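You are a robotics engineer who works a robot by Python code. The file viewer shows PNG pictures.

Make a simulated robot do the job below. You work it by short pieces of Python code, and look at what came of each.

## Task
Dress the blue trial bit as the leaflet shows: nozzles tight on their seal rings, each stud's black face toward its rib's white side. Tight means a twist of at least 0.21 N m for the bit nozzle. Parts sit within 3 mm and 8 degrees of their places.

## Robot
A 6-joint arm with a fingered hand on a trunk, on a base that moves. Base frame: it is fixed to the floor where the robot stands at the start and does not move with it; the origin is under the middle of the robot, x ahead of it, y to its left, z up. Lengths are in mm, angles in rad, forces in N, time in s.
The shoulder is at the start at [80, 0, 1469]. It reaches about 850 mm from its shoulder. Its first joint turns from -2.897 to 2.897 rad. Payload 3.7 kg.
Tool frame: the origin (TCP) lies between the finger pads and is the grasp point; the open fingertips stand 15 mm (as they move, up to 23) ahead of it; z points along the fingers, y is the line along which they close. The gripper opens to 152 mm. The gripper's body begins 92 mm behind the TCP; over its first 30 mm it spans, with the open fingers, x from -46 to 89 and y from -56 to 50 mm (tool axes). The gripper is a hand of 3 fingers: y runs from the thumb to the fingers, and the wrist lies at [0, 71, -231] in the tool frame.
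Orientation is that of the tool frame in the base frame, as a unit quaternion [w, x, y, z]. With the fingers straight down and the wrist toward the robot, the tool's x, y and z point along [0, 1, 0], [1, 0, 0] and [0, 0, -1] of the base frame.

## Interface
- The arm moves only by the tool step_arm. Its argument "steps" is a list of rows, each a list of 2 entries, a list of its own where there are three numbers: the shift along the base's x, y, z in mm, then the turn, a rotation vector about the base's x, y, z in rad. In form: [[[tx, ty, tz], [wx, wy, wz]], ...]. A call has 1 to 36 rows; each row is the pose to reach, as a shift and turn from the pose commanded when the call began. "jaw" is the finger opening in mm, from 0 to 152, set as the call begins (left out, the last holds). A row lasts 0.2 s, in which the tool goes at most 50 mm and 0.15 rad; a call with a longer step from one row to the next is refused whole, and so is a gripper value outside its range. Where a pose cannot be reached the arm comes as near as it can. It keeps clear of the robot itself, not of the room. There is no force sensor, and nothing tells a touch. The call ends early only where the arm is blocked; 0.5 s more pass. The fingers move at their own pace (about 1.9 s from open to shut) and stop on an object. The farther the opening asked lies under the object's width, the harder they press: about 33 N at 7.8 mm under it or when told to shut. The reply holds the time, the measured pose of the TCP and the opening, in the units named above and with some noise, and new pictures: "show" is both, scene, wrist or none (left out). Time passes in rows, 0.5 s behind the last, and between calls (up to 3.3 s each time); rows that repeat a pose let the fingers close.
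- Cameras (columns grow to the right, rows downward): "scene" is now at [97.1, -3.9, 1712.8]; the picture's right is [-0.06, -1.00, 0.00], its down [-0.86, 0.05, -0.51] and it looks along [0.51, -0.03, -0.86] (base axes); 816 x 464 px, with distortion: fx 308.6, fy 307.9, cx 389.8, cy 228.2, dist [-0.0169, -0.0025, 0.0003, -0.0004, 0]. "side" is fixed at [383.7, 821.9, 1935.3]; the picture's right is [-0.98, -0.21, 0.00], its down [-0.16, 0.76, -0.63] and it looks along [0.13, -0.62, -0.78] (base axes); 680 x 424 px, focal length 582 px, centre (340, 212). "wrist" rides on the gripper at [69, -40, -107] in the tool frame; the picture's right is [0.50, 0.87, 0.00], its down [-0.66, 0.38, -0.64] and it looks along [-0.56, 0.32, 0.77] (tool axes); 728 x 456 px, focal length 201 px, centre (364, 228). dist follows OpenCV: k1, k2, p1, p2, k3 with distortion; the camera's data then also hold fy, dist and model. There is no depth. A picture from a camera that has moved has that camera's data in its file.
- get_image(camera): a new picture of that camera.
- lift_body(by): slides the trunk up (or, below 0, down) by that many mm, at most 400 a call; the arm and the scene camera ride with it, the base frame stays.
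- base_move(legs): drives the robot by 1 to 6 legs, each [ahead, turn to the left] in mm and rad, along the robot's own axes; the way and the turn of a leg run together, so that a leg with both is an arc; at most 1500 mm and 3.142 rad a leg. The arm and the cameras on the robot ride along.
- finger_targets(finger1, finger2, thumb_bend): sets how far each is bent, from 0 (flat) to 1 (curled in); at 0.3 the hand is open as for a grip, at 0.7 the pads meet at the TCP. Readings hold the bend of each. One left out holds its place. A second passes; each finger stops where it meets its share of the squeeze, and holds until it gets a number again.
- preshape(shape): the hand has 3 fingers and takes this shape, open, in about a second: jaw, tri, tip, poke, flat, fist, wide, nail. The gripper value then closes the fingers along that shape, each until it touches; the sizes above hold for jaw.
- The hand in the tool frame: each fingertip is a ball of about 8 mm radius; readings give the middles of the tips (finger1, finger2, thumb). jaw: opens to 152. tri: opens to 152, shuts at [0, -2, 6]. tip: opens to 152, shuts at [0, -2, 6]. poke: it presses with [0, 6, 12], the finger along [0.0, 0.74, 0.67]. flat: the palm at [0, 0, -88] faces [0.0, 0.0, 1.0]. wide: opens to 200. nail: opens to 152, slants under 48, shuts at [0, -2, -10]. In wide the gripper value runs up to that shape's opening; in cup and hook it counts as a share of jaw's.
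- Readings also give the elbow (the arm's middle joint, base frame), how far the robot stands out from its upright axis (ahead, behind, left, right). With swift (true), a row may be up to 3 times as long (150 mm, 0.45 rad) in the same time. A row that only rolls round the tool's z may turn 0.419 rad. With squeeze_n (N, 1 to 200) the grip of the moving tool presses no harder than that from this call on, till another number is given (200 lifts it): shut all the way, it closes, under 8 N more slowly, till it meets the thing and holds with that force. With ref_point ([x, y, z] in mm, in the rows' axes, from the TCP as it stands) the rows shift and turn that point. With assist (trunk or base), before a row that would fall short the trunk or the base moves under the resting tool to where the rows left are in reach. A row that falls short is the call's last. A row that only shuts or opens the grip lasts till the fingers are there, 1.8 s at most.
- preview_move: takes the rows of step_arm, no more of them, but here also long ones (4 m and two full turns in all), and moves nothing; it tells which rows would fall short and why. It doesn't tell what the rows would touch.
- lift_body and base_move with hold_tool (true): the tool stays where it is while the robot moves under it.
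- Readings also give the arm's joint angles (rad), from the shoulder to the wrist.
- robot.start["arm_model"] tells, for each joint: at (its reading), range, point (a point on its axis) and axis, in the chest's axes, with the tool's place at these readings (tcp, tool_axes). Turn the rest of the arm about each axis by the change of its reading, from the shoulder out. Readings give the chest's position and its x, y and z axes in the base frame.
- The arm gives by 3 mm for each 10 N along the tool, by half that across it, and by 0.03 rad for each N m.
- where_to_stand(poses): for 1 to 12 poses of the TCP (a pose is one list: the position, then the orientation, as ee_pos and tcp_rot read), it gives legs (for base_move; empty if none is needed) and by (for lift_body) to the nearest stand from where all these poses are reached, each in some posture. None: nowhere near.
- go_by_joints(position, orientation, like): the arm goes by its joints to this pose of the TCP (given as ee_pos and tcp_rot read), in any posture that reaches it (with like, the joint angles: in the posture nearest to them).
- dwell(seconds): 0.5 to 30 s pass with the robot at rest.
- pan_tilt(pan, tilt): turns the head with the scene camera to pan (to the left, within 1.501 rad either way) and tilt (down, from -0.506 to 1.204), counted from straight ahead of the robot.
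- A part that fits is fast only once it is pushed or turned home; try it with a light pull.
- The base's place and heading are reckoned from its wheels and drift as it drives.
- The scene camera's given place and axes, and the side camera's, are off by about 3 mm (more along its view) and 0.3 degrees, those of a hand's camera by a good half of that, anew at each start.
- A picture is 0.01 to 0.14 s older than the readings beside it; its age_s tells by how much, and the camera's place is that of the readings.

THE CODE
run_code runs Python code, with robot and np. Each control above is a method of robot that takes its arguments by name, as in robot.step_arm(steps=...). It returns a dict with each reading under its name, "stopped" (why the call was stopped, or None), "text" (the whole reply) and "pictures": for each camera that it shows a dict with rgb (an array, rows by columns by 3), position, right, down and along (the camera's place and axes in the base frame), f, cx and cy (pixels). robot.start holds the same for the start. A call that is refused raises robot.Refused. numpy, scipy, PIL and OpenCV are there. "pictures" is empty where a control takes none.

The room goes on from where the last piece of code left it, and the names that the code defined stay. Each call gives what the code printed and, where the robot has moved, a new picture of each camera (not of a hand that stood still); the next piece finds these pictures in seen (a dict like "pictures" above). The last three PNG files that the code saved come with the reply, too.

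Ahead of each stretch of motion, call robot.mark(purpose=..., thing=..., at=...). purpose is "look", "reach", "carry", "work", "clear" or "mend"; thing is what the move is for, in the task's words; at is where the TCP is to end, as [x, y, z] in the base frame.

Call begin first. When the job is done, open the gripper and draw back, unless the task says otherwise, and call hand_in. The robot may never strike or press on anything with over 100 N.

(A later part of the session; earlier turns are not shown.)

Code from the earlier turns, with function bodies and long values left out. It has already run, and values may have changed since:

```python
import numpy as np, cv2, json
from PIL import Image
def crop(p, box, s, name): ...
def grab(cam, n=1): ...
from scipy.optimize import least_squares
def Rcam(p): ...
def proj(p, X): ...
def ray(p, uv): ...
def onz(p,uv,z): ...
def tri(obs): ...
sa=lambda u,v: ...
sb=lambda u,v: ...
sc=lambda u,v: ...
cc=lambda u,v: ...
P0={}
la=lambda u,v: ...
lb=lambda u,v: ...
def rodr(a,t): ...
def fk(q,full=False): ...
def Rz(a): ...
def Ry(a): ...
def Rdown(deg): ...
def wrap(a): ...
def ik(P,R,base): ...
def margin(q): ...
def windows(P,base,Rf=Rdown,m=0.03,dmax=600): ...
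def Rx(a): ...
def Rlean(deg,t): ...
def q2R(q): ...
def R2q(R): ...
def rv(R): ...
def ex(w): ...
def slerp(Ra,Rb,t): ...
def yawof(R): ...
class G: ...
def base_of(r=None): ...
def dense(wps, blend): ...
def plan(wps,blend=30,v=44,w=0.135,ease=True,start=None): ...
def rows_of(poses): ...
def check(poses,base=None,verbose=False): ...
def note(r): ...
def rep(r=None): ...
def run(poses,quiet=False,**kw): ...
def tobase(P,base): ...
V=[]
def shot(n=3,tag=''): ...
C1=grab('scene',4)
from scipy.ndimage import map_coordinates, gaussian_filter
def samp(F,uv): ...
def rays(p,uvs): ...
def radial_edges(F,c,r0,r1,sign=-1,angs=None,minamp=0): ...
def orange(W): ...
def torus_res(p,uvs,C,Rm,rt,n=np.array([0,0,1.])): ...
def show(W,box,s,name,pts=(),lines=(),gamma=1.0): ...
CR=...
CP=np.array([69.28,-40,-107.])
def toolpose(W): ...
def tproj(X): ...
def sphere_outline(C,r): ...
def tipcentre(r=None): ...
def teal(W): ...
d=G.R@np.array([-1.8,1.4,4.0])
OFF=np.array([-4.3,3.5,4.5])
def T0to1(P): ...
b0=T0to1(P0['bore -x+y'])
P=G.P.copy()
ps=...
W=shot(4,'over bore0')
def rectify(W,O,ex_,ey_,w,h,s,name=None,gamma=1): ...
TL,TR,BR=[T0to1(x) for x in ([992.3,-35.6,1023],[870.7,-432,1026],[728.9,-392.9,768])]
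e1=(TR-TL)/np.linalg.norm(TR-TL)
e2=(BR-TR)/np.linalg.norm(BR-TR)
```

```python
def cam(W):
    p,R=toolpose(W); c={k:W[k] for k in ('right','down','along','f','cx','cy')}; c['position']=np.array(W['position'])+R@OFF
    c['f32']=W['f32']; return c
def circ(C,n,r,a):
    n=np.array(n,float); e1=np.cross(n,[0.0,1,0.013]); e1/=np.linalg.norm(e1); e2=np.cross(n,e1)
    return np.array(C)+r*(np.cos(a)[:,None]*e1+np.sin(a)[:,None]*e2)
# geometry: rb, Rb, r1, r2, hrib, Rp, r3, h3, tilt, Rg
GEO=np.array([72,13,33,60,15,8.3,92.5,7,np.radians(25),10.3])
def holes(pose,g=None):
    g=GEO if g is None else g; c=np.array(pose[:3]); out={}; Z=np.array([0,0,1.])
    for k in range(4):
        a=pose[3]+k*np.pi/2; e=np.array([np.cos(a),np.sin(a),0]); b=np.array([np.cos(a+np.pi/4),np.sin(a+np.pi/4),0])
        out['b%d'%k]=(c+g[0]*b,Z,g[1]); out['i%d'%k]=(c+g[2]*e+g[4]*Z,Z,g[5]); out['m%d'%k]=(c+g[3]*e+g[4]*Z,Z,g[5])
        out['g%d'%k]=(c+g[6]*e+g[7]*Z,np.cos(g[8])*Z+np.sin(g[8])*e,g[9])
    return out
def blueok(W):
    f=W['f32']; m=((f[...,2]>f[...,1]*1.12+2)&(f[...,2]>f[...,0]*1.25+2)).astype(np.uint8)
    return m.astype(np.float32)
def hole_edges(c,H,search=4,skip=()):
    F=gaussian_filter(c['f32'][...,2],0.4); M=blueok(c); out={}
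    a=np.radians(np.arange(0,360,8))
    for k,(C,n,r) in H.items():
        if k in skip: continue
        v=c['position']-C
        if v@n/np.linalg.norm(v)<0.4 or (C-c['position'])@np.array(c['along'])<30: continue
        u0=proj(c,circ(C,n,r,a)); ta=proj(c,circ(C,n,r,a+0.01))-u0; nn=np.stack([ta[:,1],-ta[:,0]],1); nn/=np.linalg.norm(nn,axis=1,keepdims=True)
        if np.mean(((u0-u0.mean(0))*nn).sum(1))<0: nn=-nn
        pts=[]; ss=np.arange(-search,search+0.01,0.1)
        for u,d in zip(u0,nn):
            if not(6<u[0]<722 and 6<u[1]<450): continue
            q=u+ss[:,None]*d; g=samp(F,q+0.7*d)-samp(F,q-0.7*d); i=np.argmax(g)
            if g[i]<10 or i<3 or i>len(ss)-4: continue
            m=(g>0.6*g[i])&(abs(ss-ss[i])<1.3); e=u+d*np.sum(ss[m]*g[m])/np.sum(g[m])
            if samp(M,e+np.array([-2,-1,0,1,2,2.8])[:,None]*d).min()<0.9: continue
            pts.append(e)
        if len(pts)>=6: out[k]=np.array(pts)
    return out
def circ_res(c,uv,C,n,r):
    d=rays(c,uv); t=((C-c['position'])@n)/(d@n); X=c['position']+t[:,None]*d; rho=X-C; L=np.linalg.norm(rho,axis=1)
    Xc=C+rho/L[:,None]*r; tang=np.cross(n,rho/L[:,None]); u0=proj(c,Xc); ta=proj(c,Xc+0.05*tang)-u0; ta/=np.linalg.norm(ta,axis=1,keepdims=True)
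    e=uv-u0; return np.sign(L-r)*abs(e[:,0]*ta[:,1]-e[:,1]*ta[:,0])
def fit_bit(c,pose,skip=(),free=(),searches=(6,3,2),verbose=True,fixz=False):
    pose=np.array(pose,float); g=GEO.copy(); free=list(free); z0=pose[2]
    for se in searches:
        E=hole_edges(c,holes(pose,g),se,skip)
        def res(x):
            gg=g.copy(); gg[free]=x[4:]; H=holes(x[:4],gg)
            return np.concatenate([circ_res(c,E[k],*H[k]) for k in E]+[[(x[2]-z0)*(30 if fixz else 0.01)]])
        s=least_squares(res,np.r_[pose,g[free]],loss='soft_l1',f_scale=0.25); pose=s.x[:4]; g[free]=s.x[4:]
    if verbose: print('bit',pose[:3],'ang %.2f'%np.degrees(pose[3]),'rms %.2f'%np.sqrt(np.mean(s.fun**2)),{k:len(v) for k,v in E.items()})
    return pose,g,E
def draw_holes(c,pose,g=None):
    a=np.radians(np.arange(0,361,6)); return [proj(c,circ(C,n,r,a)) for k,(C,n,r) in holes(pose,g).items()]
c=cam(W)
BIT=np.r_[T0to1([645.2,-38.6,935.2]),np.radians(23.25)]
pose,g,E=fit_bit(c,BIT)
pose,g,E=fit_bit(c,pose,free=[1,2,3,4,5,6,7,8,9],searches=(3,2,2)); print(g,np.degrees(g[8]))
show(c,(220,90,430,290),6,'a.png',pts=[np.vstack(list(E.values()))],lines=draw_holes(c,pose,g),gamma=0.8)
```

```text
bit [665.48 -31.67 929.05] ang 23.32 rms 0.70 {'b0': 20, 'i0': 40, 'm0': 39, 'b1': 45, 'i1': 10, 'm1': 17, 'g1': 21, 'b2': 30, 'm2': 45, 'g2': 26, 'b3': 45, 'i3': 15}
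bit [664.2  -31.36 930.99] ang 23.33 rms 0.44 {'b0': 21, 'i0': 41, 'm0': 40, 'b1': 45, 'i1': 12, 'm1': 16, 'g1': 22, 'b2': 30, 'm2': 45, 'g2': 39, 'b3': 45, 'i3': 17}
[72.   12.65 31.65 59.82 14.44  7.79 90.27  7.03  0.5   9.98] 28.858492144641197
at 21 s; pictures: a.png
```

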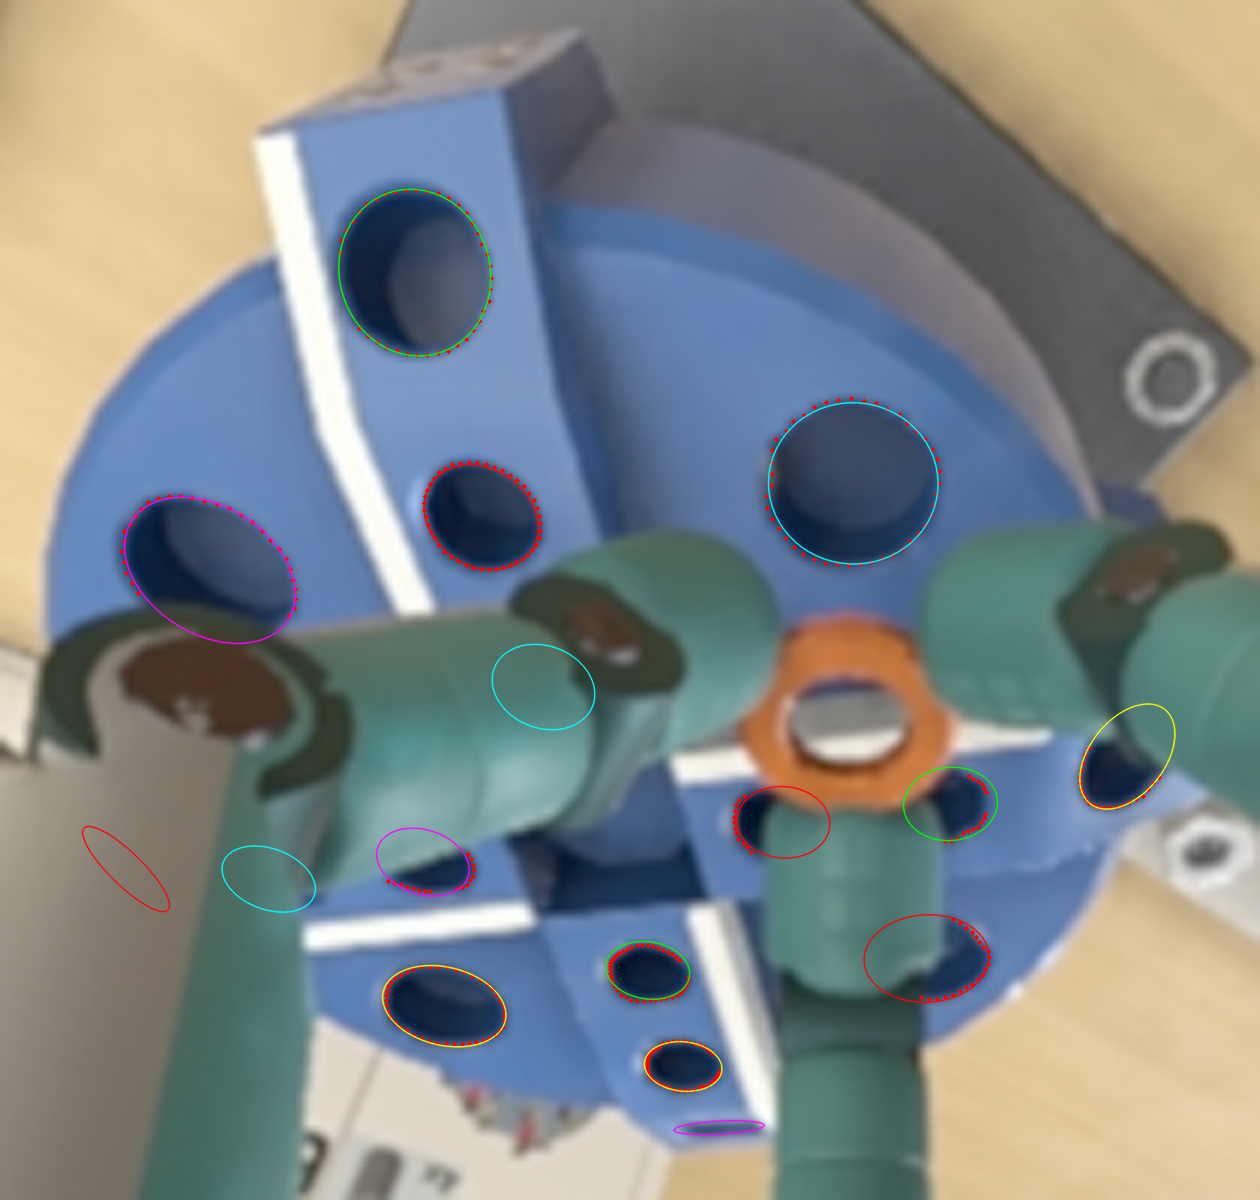

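```python
def toolcam(W):
    return {'right':CR[0],'down':CR[1],'along':CR[2],'f':201.0,'cx':364.,'cy':228.,'position':CP+OFF,'f32':W['f32']}
ZT=np.array([0,0,1.])
def isteal(W):
    f=W['f32']; return ((f[...,1]>f[...,0]*1.15+4)&(f[...,1]>f[...,2]*0.9)).astype(np.float32)
def fit_held_ring(W,x0=(0,0,5),name=None,freeR=False):
    c=toolcam(W); F=orange(W); F=np.clip(F,0,None); ce=proj(c,x0)[0]
    Eo=radial_edges(F,ce,12,22,minamp=15,angs=np.arange(0,360,4)); Ei=radial_edges(F,ce,3.5,13,sign=1,minamp=15,angs=np.arange(0,360,6))
    T=isteal(W); d=Eo-ce; d/=np.linalg.norm(d,axis=1,keepdims=True)
    keep=(np.maximum(samp(T,Eo+2.5*d),samp(T,Eo+1.5*d))<0.1)|(d[:,1]>0.6); Eo=Eo[keep]
    def res(x):
        n=np.array([x[3],x[4],1]); n/=np.linalg.norm(n); C=x[:3]; t=x[5]; Ro=12; Ri=x[6]
        o=np.minimum(circ_res(c,Eo,C-n*t/2,n,Ro),circ_res(c,Eo,C+n*t/2,n,Ro)); i=np.maximum(circ_res(c,Ei,C-n*t/2,n,Ri),circ_res(c,Ei,C+n*t/2,n,Ri))
        return np.r_[o,0.5*i,x[3]*10,x[4]*10,(t-3)*0.5]
    s=least_squares(res,np.r_[x0,0,0,3,7],loss='soft_l1',f_scale=0.25); x=s.x
    print('held ring',x,'rms %.2f'%np.sqrt(np.mean(s.fun**2)))
    if name:
        n=np.array([x[3],x[4],1]); n/=np.linalg.norm(n); a=np.radians(np.arange(0,361,6))
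        show(W,(332,180,392,240),14,name,pts=[Eo,Ei],lines=[proj(c,circ(x[:3]+sg*n*x[5]/2,n,r_,a)) for sg in(-1,1) for r_ in(12,x[6])])
    return x
hr=fit_held_ring(W,name='a.png'); fit_held_ring(V[-2])
p,R=toolpose(W); print(p,p-G.P,np.degrees(rv(R@G.R.T)))
b=holes(pose,g)['b2'][0]; print('bore',b,'in tool',R.T@(b-p), 'ring world',p+R@hr[:3])
```

```text
held ring [-2.91  0.63  7.96  0.01  0.04  2.49  7.03] rms 0.38
held ring [ 0.75 -1.11  2.39 -0.01  0.02  0.    6.36] rms 0.48
[595.31  -4.57 999.1 ] [-1.35 -0.33 -0.9 ] [-0.12  0.41  0.27]
bore [637.62 -98.28 930.99] in tool [-65.19 -79.6   68.01] ring world [598.22  -4.71 991.13]
at 21 s; pictures: a.png
```

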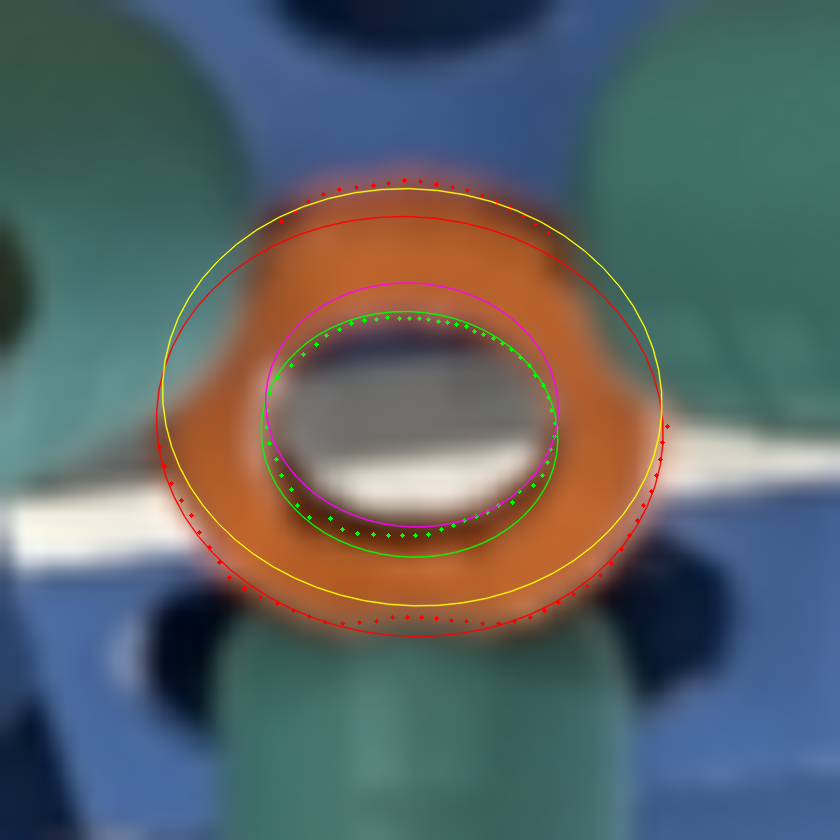

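```python
W5=W
run(plan([(G.P+[0,0,-33],G.R)],v=16))
W=shot(4,'over bore0 low'); c=cam(W)
p,R=toolpose(W); print(p,p-G.P,np.degrees(rv(R@G.R.T)))
GEO=g.copy()
pose2,g2,E=fit_bit(c,pose)
pose2,g2,E=fit_bit(c,pose2,free=[1,2,3,4,5,6,7,8,9],searches=(3,2,2)); print(g2,np.degrees(g2[8]))
show(c,(200,100,450,320),5,'a.png',pts=[np.vstack(list(E.values()))],lines=draw_holes(c,pose2,g2),gamma=0.8)
show(c,(200,100,450,320),5,'b.png',gamma=0.7)
```

```text
t 22.6 stop None pos [596.2, -5.3, 967.2] err [-0.46 -1.07  0.2 ] rerr(deg) [-0.05  0.47 -0.29] yaw 74.7 w 21.2 zc 1468.4
   tips [[14.7, 7.8, 5.1], [-15.7, 9.0, 6.7], [0.5, -18.3, 4.9]] q [0.75, 0.117, 0.0, 1.827, -0.442, -1.393, -2.489]
[595.79  -5.64 966.19] [-0.87 -1.41 -0.81] [-0.15  0.42 -0.27]
bit [664.15 -32.64 931.14] ang 23.26 rms 0.56 {'b0': 24, 'i0': 40, 'm0': 40, 'b1': 16, 'i1': 17, 'm1': 16, 'g1': 31, 'b2': 11, 'i2': 16, 'm2': 9, 'g2': 37, 'b3': 37, 'i3': 37}
bit [663.25 -32.56 931.91] ang 23.36 rms 0.51 {'b0': 24, 'i0': 40, 'm0': 39, 'b1': 17, 'i1': 18, 'm1': 22, 'g1': 31, 'b2': 11, 'i2': 14, 'g2': 38, 'b3': 37, 'i3': 38}
[72.   12.26 31.22 58.46 14.73  7.28 89.78  7.27  0.47 10.04] 27.00624250699138
at 23 s; pictures: scene, wrist, side, a.png, b.png
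```

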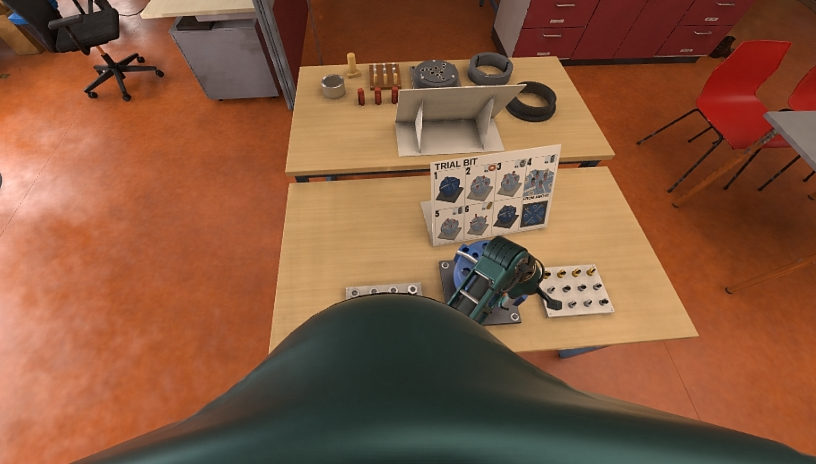

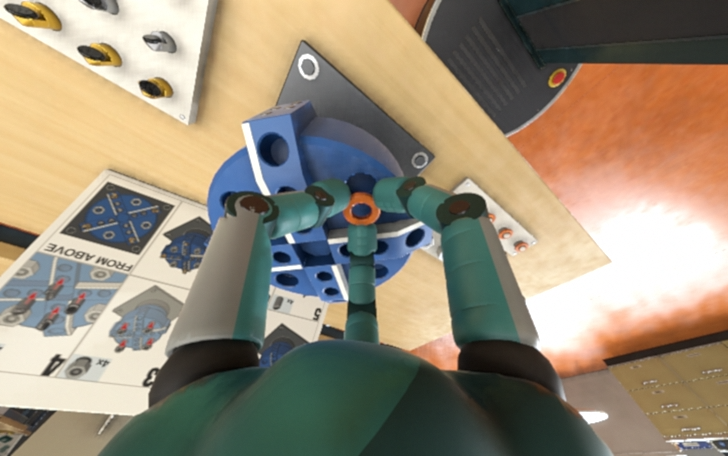

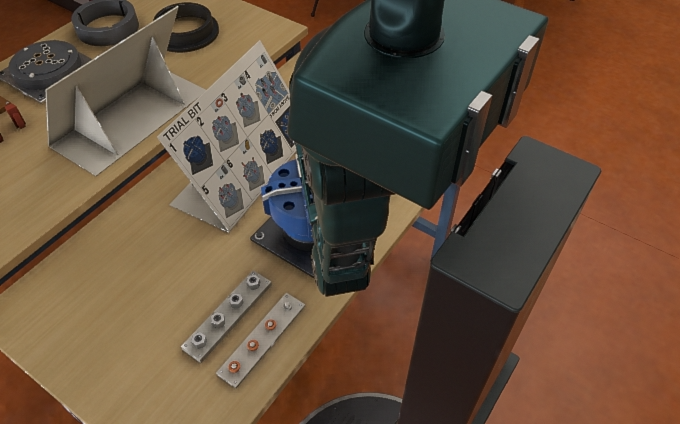

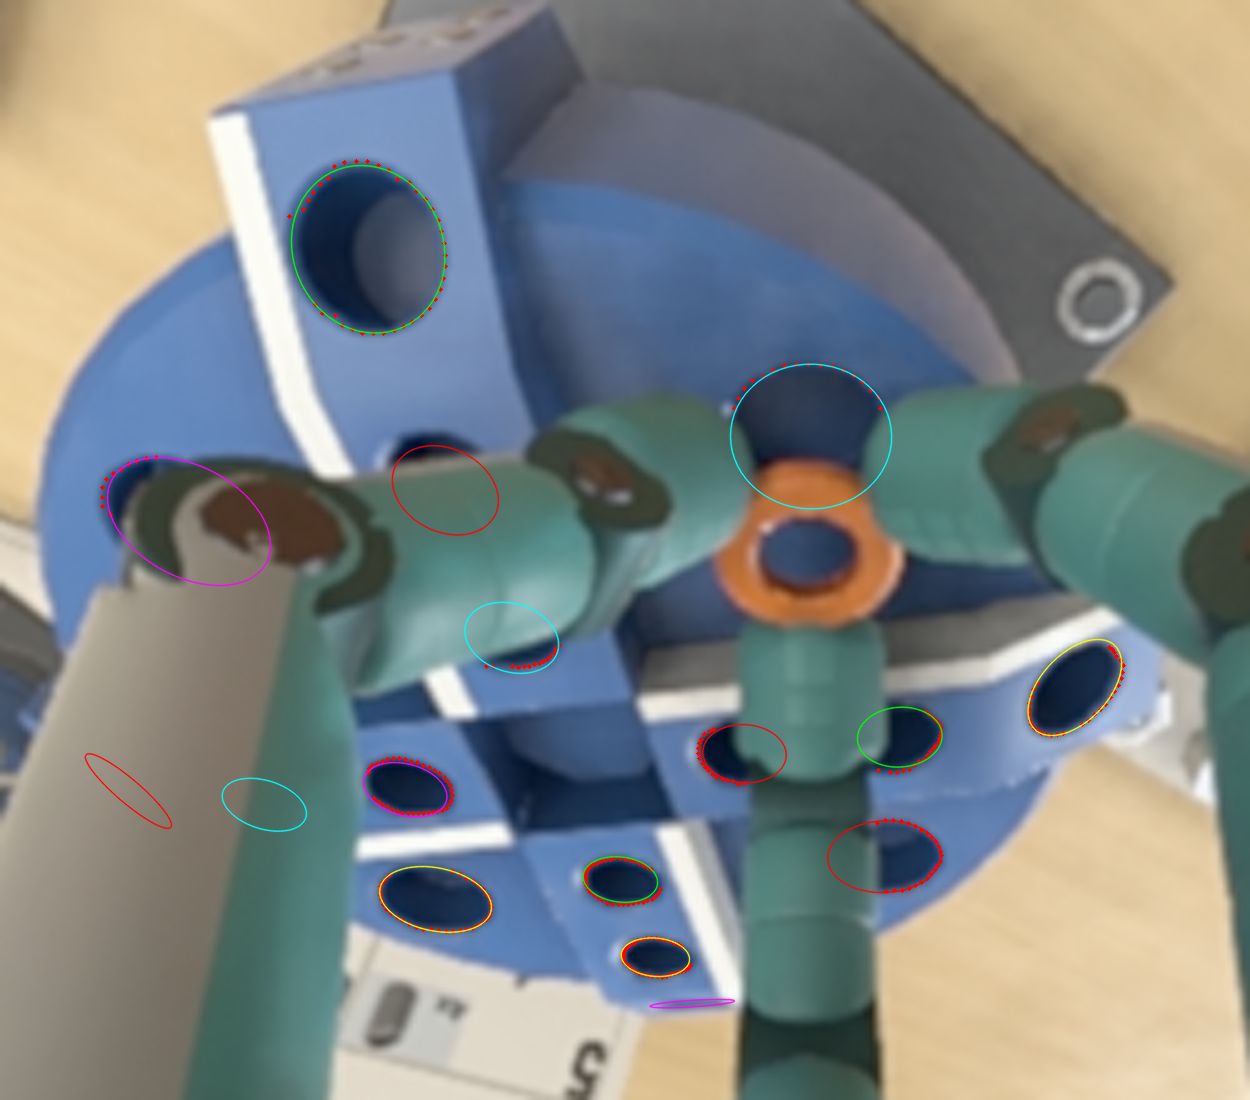

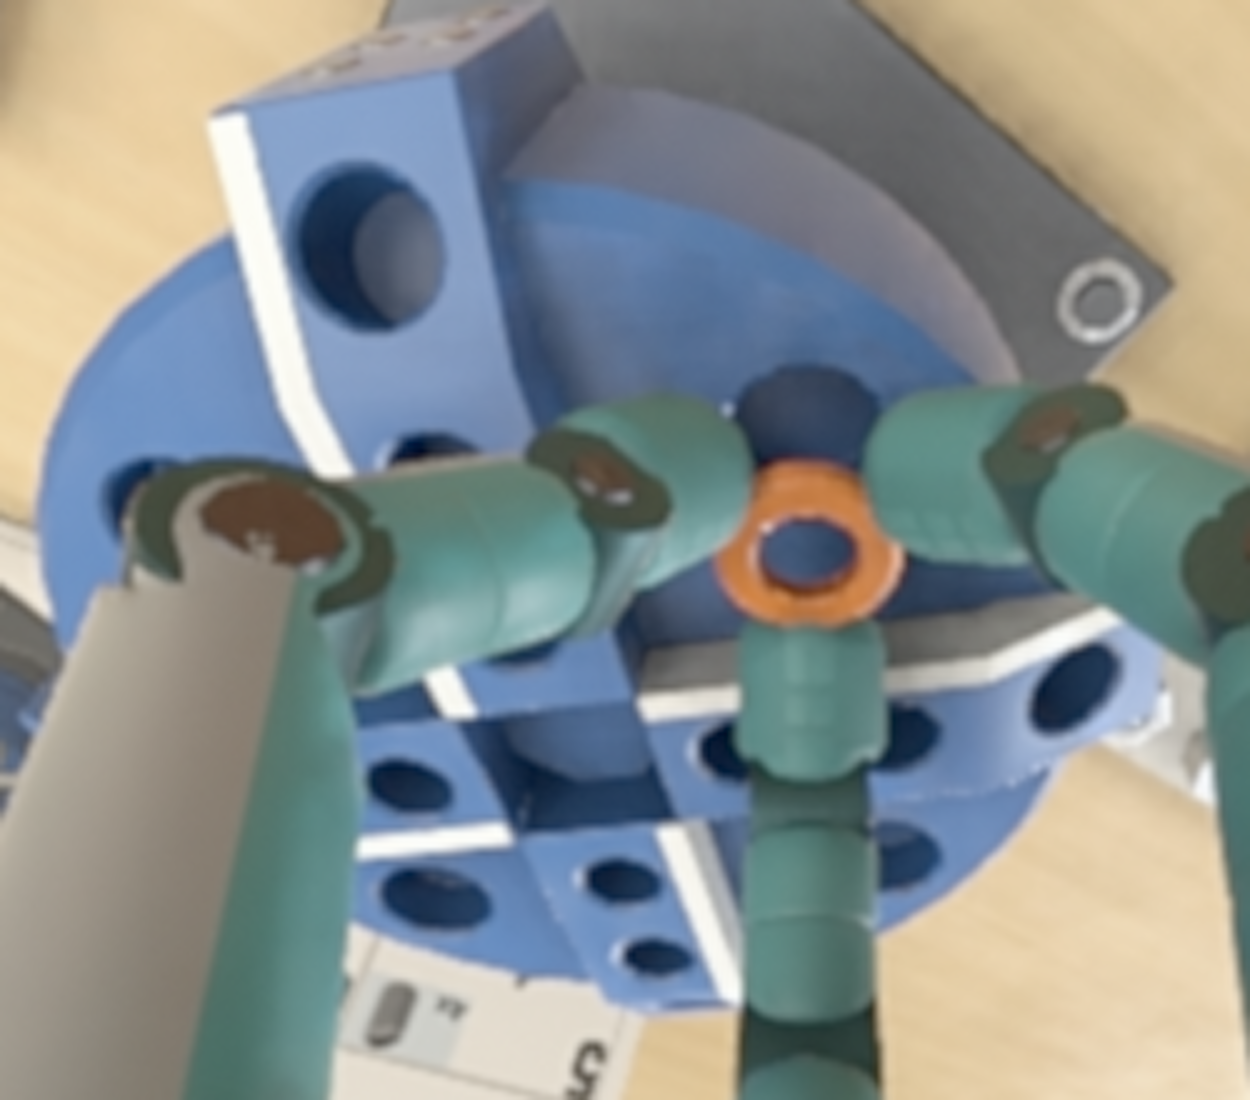

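```python
def click(c,box,s,u,v,z): return onz(c,(box[0]+u/s,box[1]+v/s),z)
c=cam(V[-1]); bx=(200,100)
def tobit(P,pose): return Rz(pose[3]).T@(np.array(P)-pose[:3])
for nm,u,v,z in [('y in a',638,697,946),('y in b',643,721,946),('x in a',657,828,946),('x in b',685,825,946),('-y in',513,842,946),('-y in b',505,824,946),('-x in',450,717,946),('-x in b',477,714,946),
                 ('kink a',990,656,946),('kink b',993,677,946),('-x kink',282,410,946),('-x kink',312,400,946),('-x end',207,122,931),('-x end',245,114,931),('-x ribend',453,70,931),('rib kink',515,370,946)]:
    print(nm,tobit(click(c,bx,5,u,v,z),pose2))
```

```text
y in a [-15.51  16.16  14.09]
y in b [-9.97 15.53 14.09]
x in a [17.67 10.82 14.09]
x in b [17.61 16.24 14.09]
-y in [ 17.56 -17.42  14.09]
-y in b [ 12.29 -17.1   14.09]
-x in [-15.79 -16.67  14.09]
-x in b [-15.78 -11.87  14.09]
kink a [-15.77  74.69  14.09]
kink b [-11.14  74.98  14.09]
-x kink [-73.48 -17.15  14.09]
-x kink [-74.24 -12.49  14.09]
-x end [-105.63  -17.06   -0.91]
-x end [-105.76  -11.89   -0.91]
-x ribend [-106.5    15.59   -0.91]
rib kink [-74.26  15.65  14.09]
at 23 s; pictures: none, as the robot has not moved
```

```python
# geometry vector
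GN=['rb','Rb','r1','r2','hrib','Rp','r3','h3','tilt','Rg','ra','rk','re','l0','l1','hs','he','wb','hb']
GEO=np.array([72,12.7,31.6,59.5,14.6,7.8,90.2,7.1,np.radians(25),10.0,16.5,74,106,11.3,16.3,15,0,0.0,0.0])
def strips(pose,g):
    out={}; c=np.array(pose[:3]); ra,rk,re,l0,l1,hs,he=g[10:17]
    for k in range(4):
        R=Rz(pose[3]+k*np.pi/2); T=lambda *p:c+R@np.array(p,float); mid1=T((ra+rk)/2,(l0+l1)/2,hs); mid2=T((rk+re)/2,(l0+l1)/2,(hs+he)/2)
        n2=R@np.array([hs-he,0,re-rk]); n2/=np.linalg.norm(n2); Z=np.array([0,0,1.])
        out['a%d'%k]=(T(ra,l0,hs),T(rk,l0,hs),mid1,Z); out['o%d'%k]=(T(ra,l1,hs),T(rk,l1,hs),mid1,Z); out['e%d'%k]=(T(ra,l0,hs),T(ra,l1,hs),mid1,Z)
        out['A%d'%k]=(T(rk,l0,hs),T(re,l0,he),mid2,n2); out['O%d'%k]=(T(rk,l1,hs),T(re,l1,he),mid2,n2); out['E%d'%k]=(T(re,l0,he),T(re,l1,he),mid2,n2)
    return out
def seg2d(c,S):
    u=proj(c,np.array(S[:3])); t=u[1]-u[0]; L=np.linalg.norm(t); t/=L; n=np.array([t[1],-t[0]])
    if (u[2]-u[0])@n>0: n=-n
    return u[0],t,n,L
def strip_edges(c,SS,search=3):
    f=c['f32']; F=f.min(2); T=isteal(c); out={}; ss=np.arange(-search,search+.01,0.1)
    for k,S in SS.items():
        v=c['position']-S[2]
        if v@S[3]/np.linalg.norm(v)<0.3 or min((S[0]-c['position'])@np.array(c['along']),(S[1]-c['position'])@np.array(c['along']))<30: continue
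        u0,t,n,L=seg2d(c,S); pts=[]
        ts=np.arange(2.5,L-2.4,1.5) if k[0] not in 'eE' else L/2+np.array([-0.7,0,0.7])
        for tt in ts:
            u=u0+t*tt
            if not(8<u[0]<720 and 8<u[1]<448): continue
            q=u+ss[:,None]*n; g=samp(F,q-0.7*n)-samp(F,q+0.7*n); i=np.argmax(g)
            if g[i]<25 or i<2 or i>len(ss)-3: continue
            m=(g>0.6*g[i])&(abs(ss-ss[i])<1.3); e=u+n*np.sum(ss[m]*g[m])/np.sum(g[m])
            if samp(F,e-1.6*n)[0]<150: continue
            if samp(T,e+np.array([-3,-2,1,2,3])[:,None]*n).max()>0.1: continue
            pts.append(e)
        if len(pts)>=3: out[k]=np.array(pts)
    return out
def seg_res(c,uv,S):
    u0,t,n,L=seg2d(c,S); return (uv-u0)@n
CAL={'rot':np.zeros(3),'f':201.0}
def mkcam(p,R,off=None,rot=None,f=None,img=None):
    off=OFF if off is None else off; rot=CAL['rot'] if rot is None else rot
    M=ex(rot)@CR@R.T
    return {'right':M[0],'down':M[1],'along':M[2],'f':f or CAL['f'],'cx':364.,'cy':228.,'position':p+R@(CP+off),'f32':img,'M':M}
_Rcam=Rcam
def Rcam(p): return p['M'] if 'M' in p else _Rcam(p)
def cam(W): 
    p,R=W.get('pose') or toolpose(W); return mkcam(p,R,img=W['f32'])
def toolcam(W): return mkcam(np.zeros(3),np.eye(3),img=W['f32'])
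def bit_res(c,E,Es,pose,g,wh=0.5):
    H=holes(pose,g); SS=strips(pose,g)
    return np.concatenate([wh*(circ_res(c,E[k],*H[k])-g[18]) for k in E]+[(seg_res(c,Es[k],SS[k])-g[17])*(2 if k[0] in 'eE' else 1) for k in Es]+[[]])
def fit_bit(c,pose,skip=(),searches=(5,2.5,2),verbose=True,sz=None):
    pose=np.array(pose,float); z0=pose[2]; a0=pose[3]
    for se in searches:
        E=hole_edges(c,holes(pose,GEO),se,skip); Es=strip_edges(c,strips(pose,GEO),se)
        s=least_squares(lambda x:np.r_[bit_res(c,E,Es,x,GEO),(x[2]-z0)*(sz or 0.01)],pose,loss='soft_l1',f_scale=0.2); pose=s.x
    if verbose: print('bit',pose[:3],'ang %.2f'%np.degrees(pose[3]),'rms %.2f'%np.sqrt(np.mean(s.fun**2)),'n',sum(map(len,E.values())),sum(map(len,Es.values())))
    return pose,E,Es
def joint(views,pose,freeg,freeoff=False,freef=False,it=2,sp=0.6,sr=0.06):
    global GEO
    g=GEO.copy(); n=len(views); PR=[toolpose(Wv) for Wv in views]; freeg=list(freeg); ng=len(freeg)
    x=np.r_[pose,g[freeg],OFF,CAL['rot'],CAL['f'],np.zeros(6*n)]; x0=x.copy()
    def cams(x):
        o=4+ng; return [mkcam(PR[i][0]+x[o+7+6*i:o+10+6*i],ex(x[o+10+6*i:o+13+6*i])@PR[i][1],x[o:o+3],x[o+3:o+6],x[o+6],views[i]['f32']) for i in range(n)]
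    for _ in range(it):
        g[freeg]=x[4:4+ng]; ED=[]
        for c,Wv in zip(cams(x),views):
            G_=GEO; GEO=g; po,E,Es=fit_bit(c,x[:4],skip=Wv.get('skip',()),searches=(3,2),verbose=False); GEO=G_; ED.append((E,Es))
        def res(x):
            gg=g.copy(); gg[freeg]=x[4:4+ng]; o=4+ng; K=0.8
            r=[bit_res(c,E,Es,x[:4],gg) for c,(E,Es) in zip(cams(x),ED)]
            r=np.concatenate(r); r=np.sign(r)*np.sqrt(2*0.04*(np.sqrt(1+(r/0.2)**2)-1))
            d=x[o+7:].reshape(n,6)
            return np.r_[r,K*d[:,:3].ravel()/sp,K*d[:,3:].ravel()/np.radians(sr),K*(x[o:o+3]-x0[o:o+3])/(3 if freeoff else 0.01),K*x[o+3:o+6]/np.radians(0.2),K*(x[o+6]-(201 if freef else x0[o+6]))/(3 if freef else 0.01),0.02*(x[4:4+ng]-x0[4:4+ng])]
        s=least_squares(res,x,x_scale='jac',max_nfev=25); x=s.x
    g[freeg]=x[4:4+ng]; o=4+ng
    print('pose',x[:3],np.degrees(x[3]),'off',x[o:o+3],'rot',np.degrees(x[o+3:o+6]),'f',x[o+6],'rms',np.sqrt(np.mean(s.fun**2)))
    print({GN[i]:round(float(np.degrees(g[i]) if i==8 else g[i]),2) for i in range(len(g))}); d=x[o+7:].reshape(n,6); print(np.c_[d[:,:3],np.degrees(d[:,3:])])
    return dict(pose=x[:4],g=g,off=x[o:o+3],rot=x[o+3:o+6],f=x[o+6],cams=cams(x),ED=ED,d=d,PR=PR)
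def draw_bit(c,pose,g=None):
    g=GEO if g is None else g
    return draw_holes(c,pose,g)+[proj(c,np.array(S[:2])) for S in strips(pose,g).values()]
BV=[W5,V[-1]]
J=joint(BV,pose2,range(1,19),freef=False)
J2=joint(BV,pose2,range(1,19),freef=True)
for i in (0,1):
    c=J['cams'][i]; E,Es=J['ED'][i]
    show(c,(200,100,450,320),5,'ab'[i]+'.png',pts=[np.vstack(list(E.values())),np.vstack(list(Es.values()))],lines=draw_bit(c,J['pose'],J['g']),gamma=0.8)
```

```text
pose [664.18 -32.44 930.89] 23.345792236857157 off [-4.3  3.5  4.5] rot [-0.09  0.07  0.06] f 200.99997965155626 rms 0.16836162333883833
{'rb': 72.0, 'Rb': 13.53, 'r1': 31.71, 'r2': 59.73, 'hrib': 14.29, 'Rp': 8.62, 'r3': 90.47, 'h3': 7.21, 'tilt': 25.67, 'Rg': 10.66, 'ra': 16.84, 'rk': 75.16, 're': 106.51, 'l0': 11.6, 'l1': 16.11, 'hs': 15.15, 'he': 0.38, 'wb': 0.58, 'hb': -0.78}
[[-0.04 -0.53  0.11 -0.01  0.   -0.01]
 [ 0.04  0.53 -0.11 -0.    0.    0.01]]
pose [663.72 -32.52 931.36] 23.325181983232174 off [-4.3  3.5  4.5] rot [-0.11  0.06  0.05] f 200.28477438171316 rms 0.16847307963311883
{'rb': 72.0, 'Rb': 13.52, 'r1': 31.71, 'r2': 59.72, 'hrib': 14.29, 'Rp': 8.61, 'r3': 90.43, 'h3': 7.21, 'tilt': 25.56, 'Rg': 10.63, 'ra': 16.85, 'rk': 75.1, 're': 106.42, 'l0': 11.6, 'l1': 16.1, 'hs': 15.12, 'he': 0.36, 'wb': 0.58, 'hb': -0.77}
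[[-0.01 -0.52  0.09 -0.01  0.   -0.01]
 [ 0.01  0.52 -0.09 -0.    0.01  0.01]]
at 23 s; pictures: a.png, b.png
```

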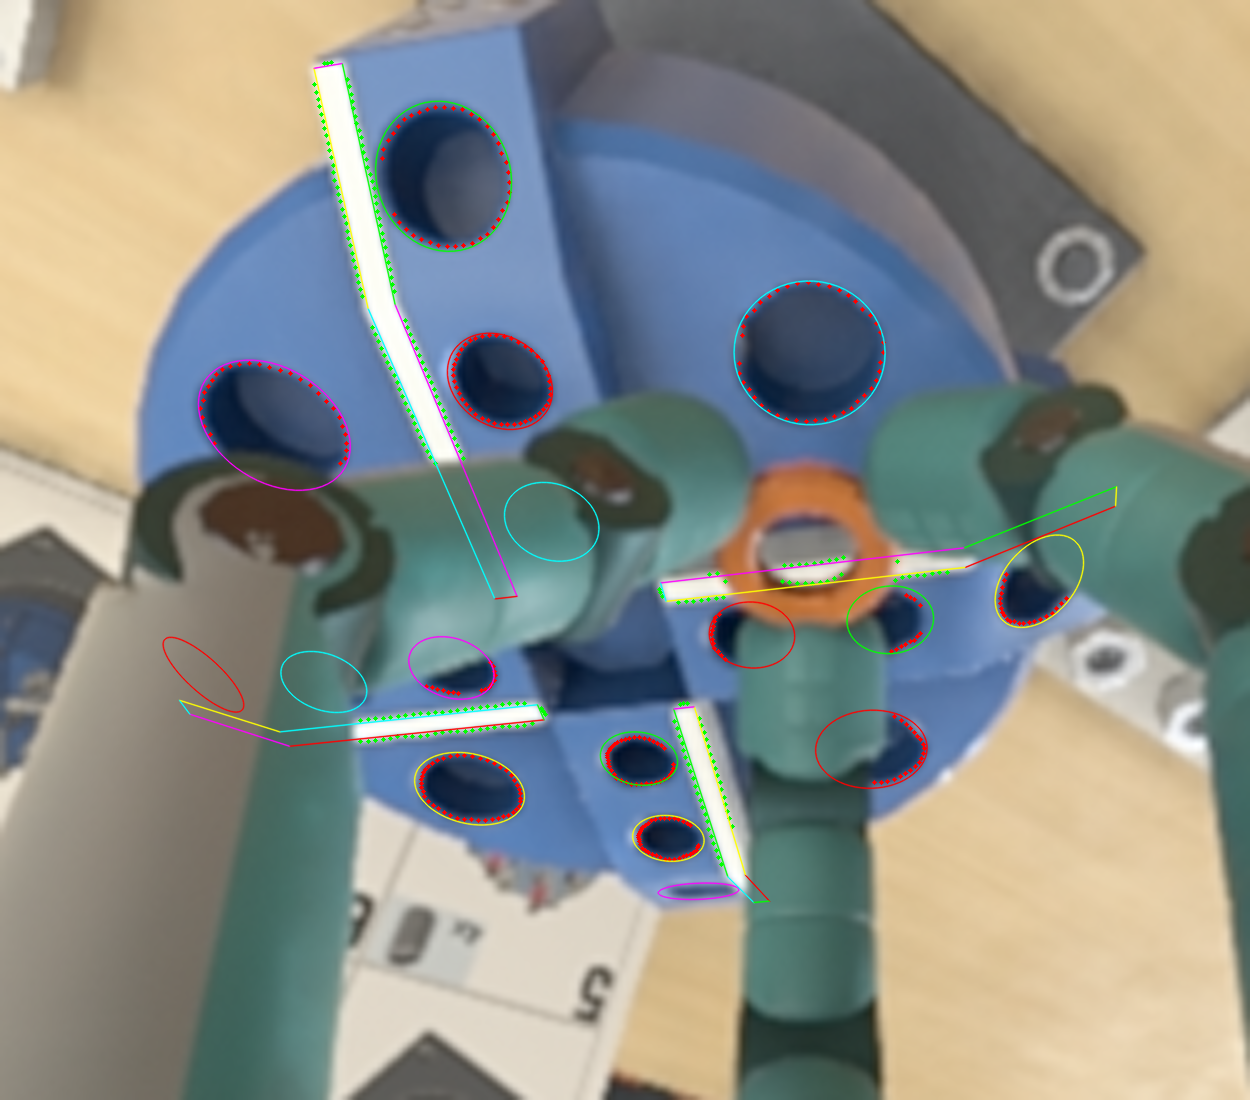

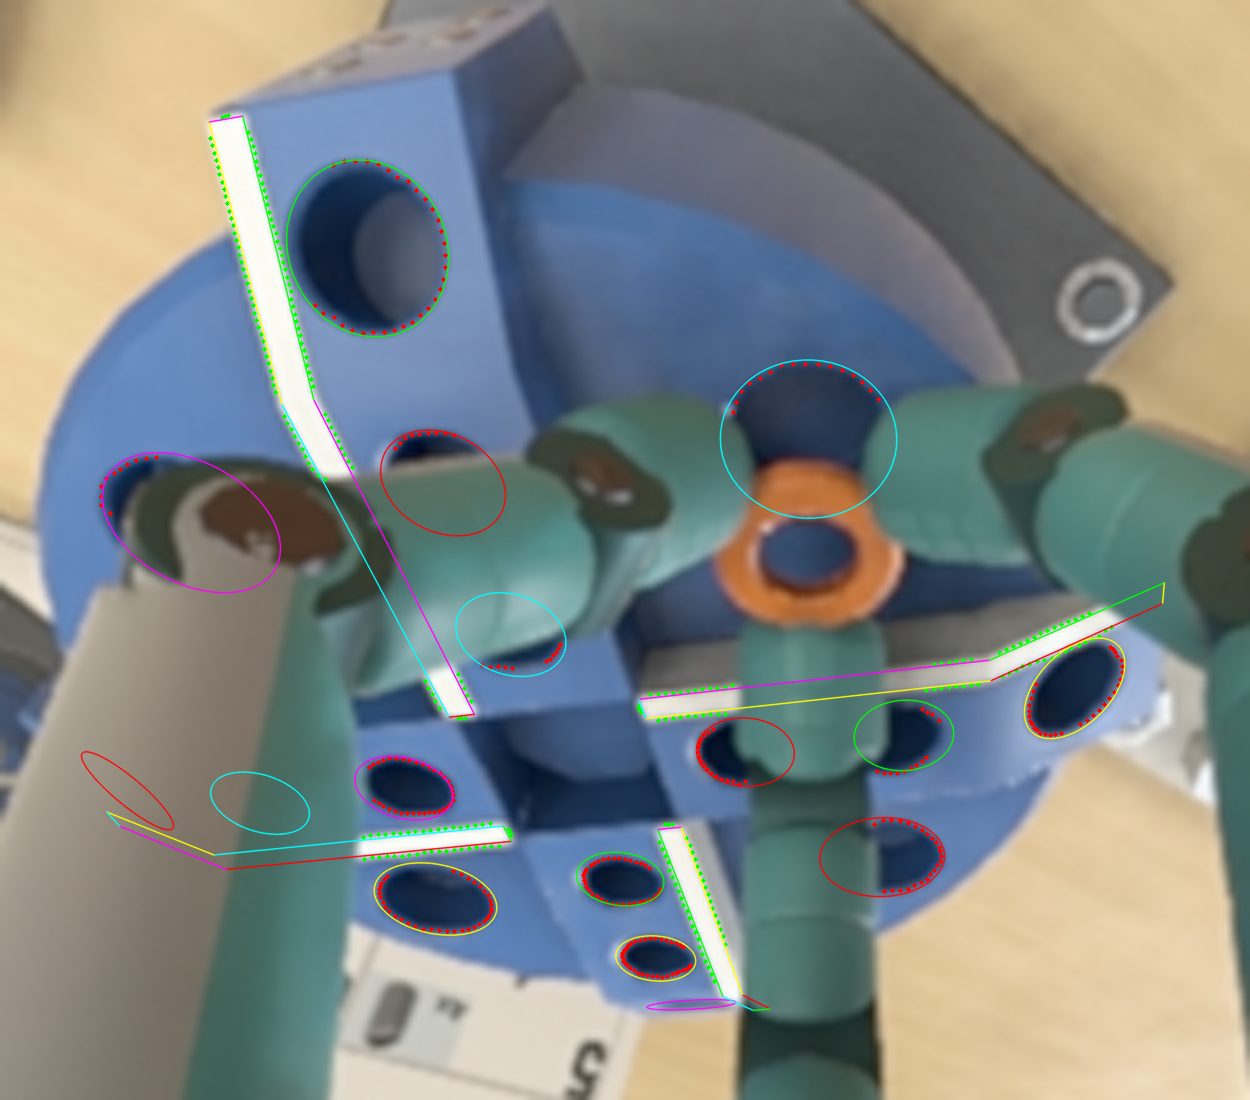

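```python
GEO=J['g'].copy(); BIT=J['pose'].copy(); CAL['rot']=J['rot']*0.7
W=V[-1]; c=cam(W); po,E,Es=fit_bit(c,BIT); p,R=toolpose(W)
b=holes(po)['b1'][0]; print('bore in tool',R.T@(b-p))
hr=fit_held_ring(W,name='a.png')
print('world: bore',b,'ring',p+R@hr[:3])
# ring on its post: two-disc model, multi view
def ring_on_post(Wv,C0,idx=(0,)):
    c=cam(Wv); F=np.clip(orange(Wv),0,None); Es=[]
    for i in idx:
        C=C0+60*i*np.array([np.cos(np.radians(68.2)),np.sin(np.radians(68.2)),0]); ce=proj(c,C)[0]; rp=12*201/((C-c['position'])@c['along'])
        e=radial_edges(F,ce,rp*0.6,rp*1.3,minamp=15); d=e-ce; d/=np.linalg.norm(d,axis=1,keepdims=True); T=isteal(Wv)
        Es.append(e[np.maximum(samp(T,e+2.5*d),samp(T,e+1.5*d))<0.1])
    return c,Es
for Wv,idx in ((V[0],(0,1,2,3)),(V[1],(0,1,2)),(V[2],(0,1,2)),(V[4],(0,1,2))):
    c,Es=ring_on_post(Wv,np.array([659.5,196.3,777.5]),idx)
    def res(x):
        d=np.array([np.cos(x[3]),np.sin(x[3]),0]); Z=np.array([0,0,1.])
        return np.concatenate([np.minimum(circ_res(c,e,x[:3]+60*i*d+Z*1.5,Z,12),circ_res(c,e,x[:3]+60*i*d-Z*1.5,Z,12))-x[4] for i,e in zip(idx,Es)])
    s=least_squares(res,[659.5,196.3,777.5,1.19,0],loss='soft_l1',f_scale=0.3); p_,R_=toolpose(Wv); print(Wv['tag'],s.x,np.degrees(s.x[3]),np.std(s.fun),'in tool',R_.T@(s.x[:3]-p_))
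```

```text
bit [664.17 -32.92 931.06] ang 23.31 rms 0.19 n 296 258
bore in tool [-1.84 -0.1  35.12]
held ring [ 0.47 -1.25  2.9   0.04  0.    2.31  6.5 ] rms 0.35
world: bore [597.27  -6.31 931.06] ring [594.98  -6.73 963.3 ]
hover ring1 [659.38 197.36 778.46   1.19  -0.07] 68.27077503917464 0.17770648751579216 in tool [ -1.75   7.12 101.83]
above ring1 [659.49 196.1  776.85   1.19  -0.03] 68.20833013159056 0.2612182001639558 in tool [-3.53  3.43 42.65]
around ring1 [660.64 197.07 776.63   1.19  -0.06] 68.32457088028598 0.27665007624519267 in tool [-4.77  1.29 12.48]
around ring1 b [657.74 196.81 778.14   1.18  -0.01] 67.53406560180262 0.448091359868368 in tool [-1.36 -0.46  8.02]
at 23 s; pictures: a.png
```

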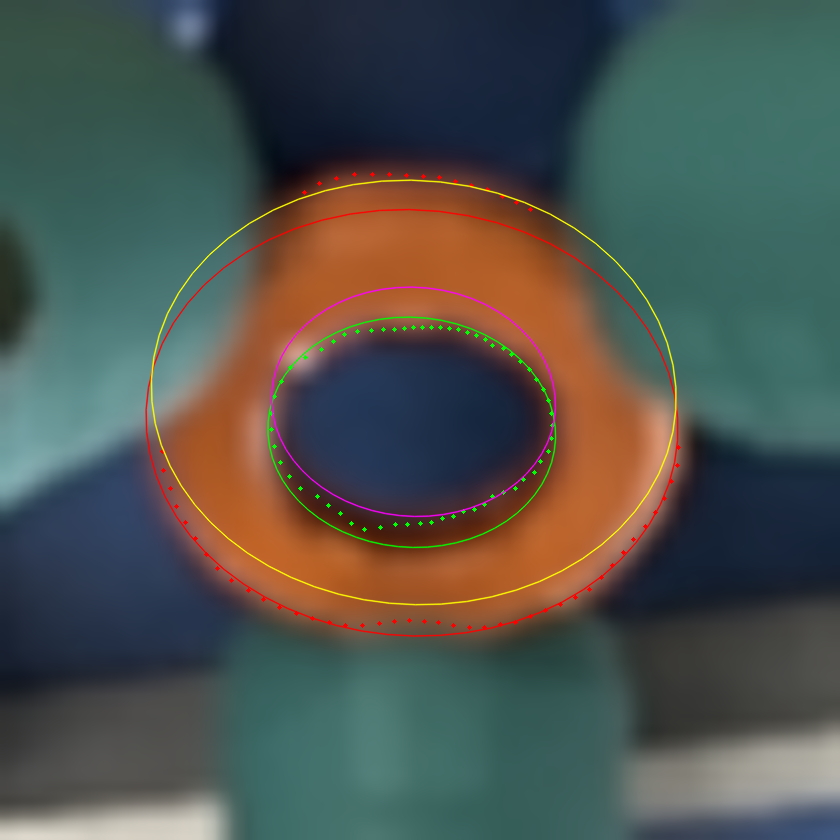

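```python
d=R@np.array([-1.84+2.45,-0.1-0.4,35.12-15.0]); d0=R@np.array([0,0,1.]); print(d)
run(plan([(G.P+d,G.R)],v=8))
W=shot(3,'ring0 at bore'); c=cam(W); po,E,Es=fit_bit(c,BIT,skip=('b1',)); p,R=toolpose(W)
print('bore in tool',R.T@(holes(po)['b1'][0]-p),'pose err',p-G.P,np.degrees(rv(R@G.R.T)))
show(c,(280,150,450,290),7,'a.png',lines=draw_bit(c,po),gamma=0.7)
```

```text
[ -0.87  -0.37 -20.11]
t 23.9 stop None pos [596.2, -5.6, 949.9] err [ 0.41 -1.    3.01] rerr(deg) [-0.33  0.16 -0.29] yaw 74.7 w 21.7 zc 1468.8
   tips [[14.7, 7.8, 5.1], [-15.4, 8.3, 5.3], [0.5, -18.3, 4.9]] q [0.754, 0.105, 0.0, 1.777, -0.443, -1.33, -2.461]
bit [666.22 -31.56 931.29] ang 23.29 rms 0.21 n 272 281
bore in tool [-2.4   0.38 18.69] pose err [1.14 0.04 3.1 ] [-0.31  0.08 -0.28]
at 24 s; pictures: scene, wrist, side, a.png
```

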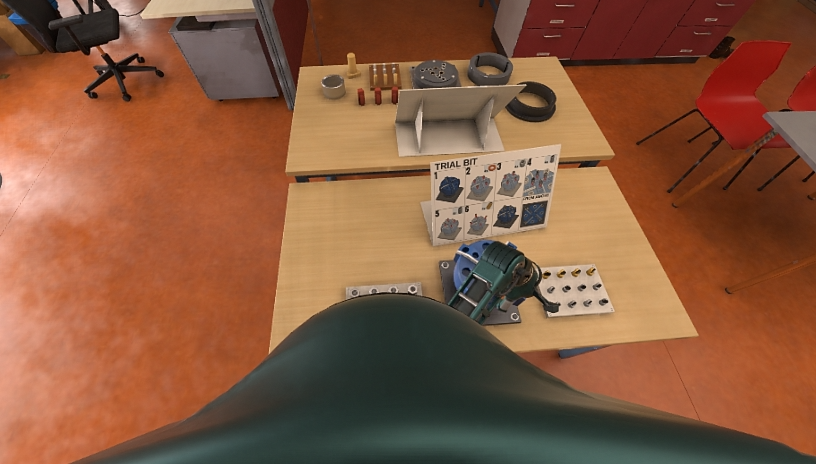

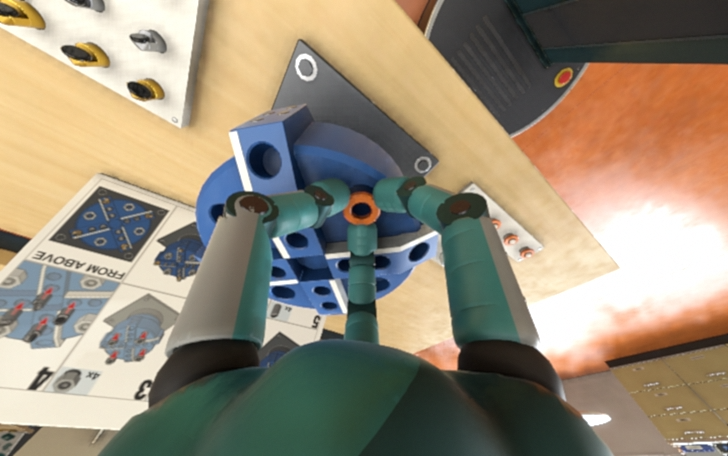

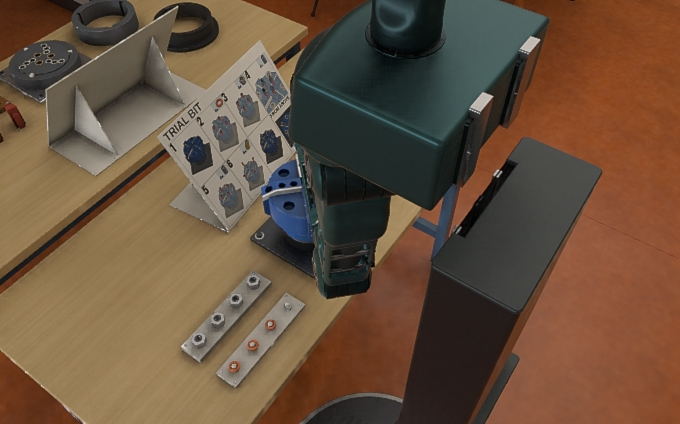

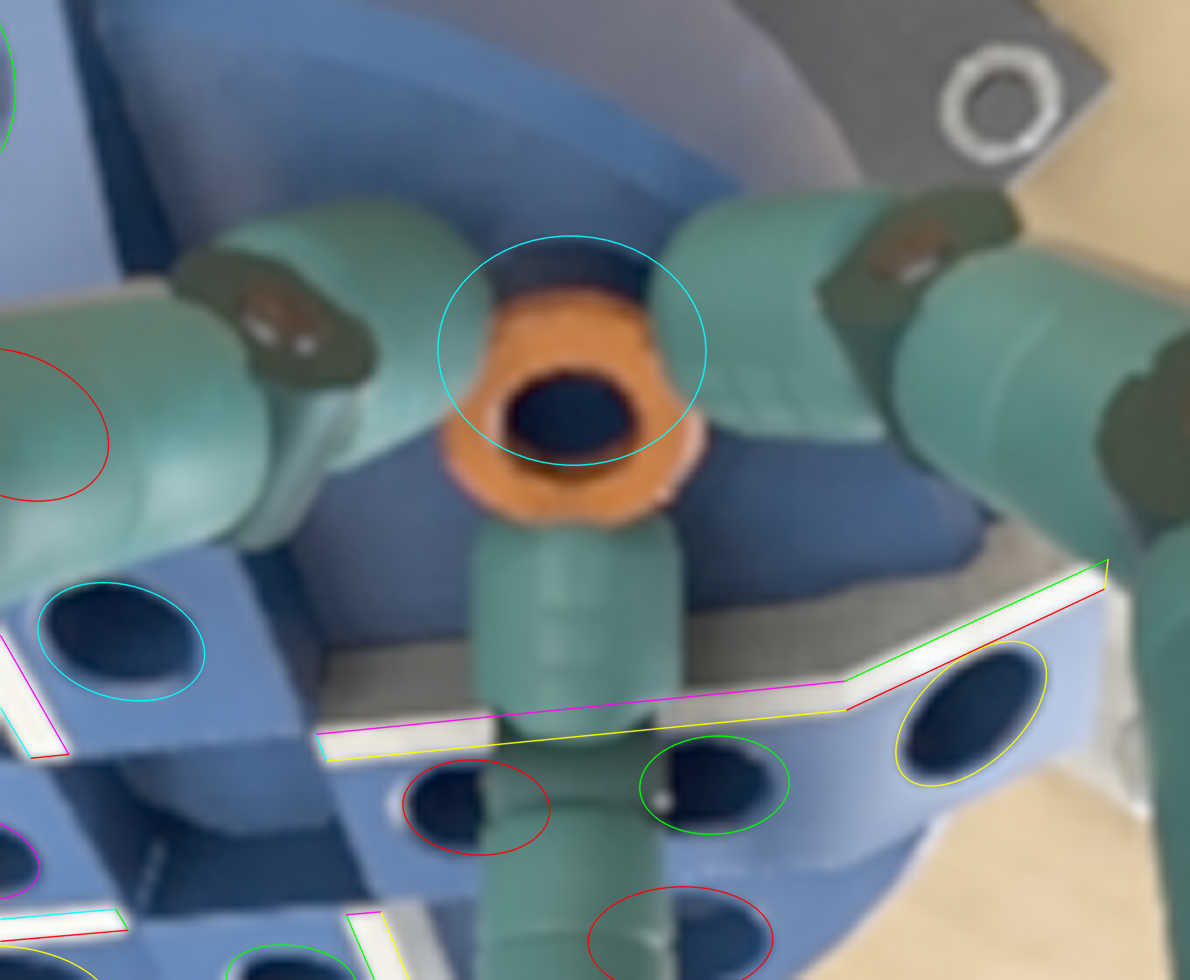

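```python
run([(G.P+[0,0,3.6],G.R)])
W=shot(2,'ring0 eased'); c=cam(W); po,E,Es=fit_bit(c,BIT,skip=('b1',)); p,R=toolpose(W)
print('bore in tool',R.T@(holes(po)['b1'][0]-p),'pose err',p-G.P,np.degrees(rv(R@G.R.T)))
```

```text
t 24.6 stop None pos [596.2, -5.3, 950.3] err [ 0.41 -0.7  -0.19] rerr(deg) [-0.07  0.36 -0.29] yaw 74.7 w 21.1 zc 1469.3
   tips [[14.7, 7.8, 5.1], [-15.3, 9.1, 5.2], [0.5, -18.3, 4.9]] q [0.752, 0.105, 0.0, 1.782, -0.445, -1.339, -2.464]
bit [664.8  -31.66 931.36] ang 23.21 rms 0.23 n 281 282
bore in tool [-2.52  0.13 19.11] pose err [-0.25  0.27 -0.01] [-0.19  0.19 -0.36]
at 25 s; pictures: scene, wrist, side
```

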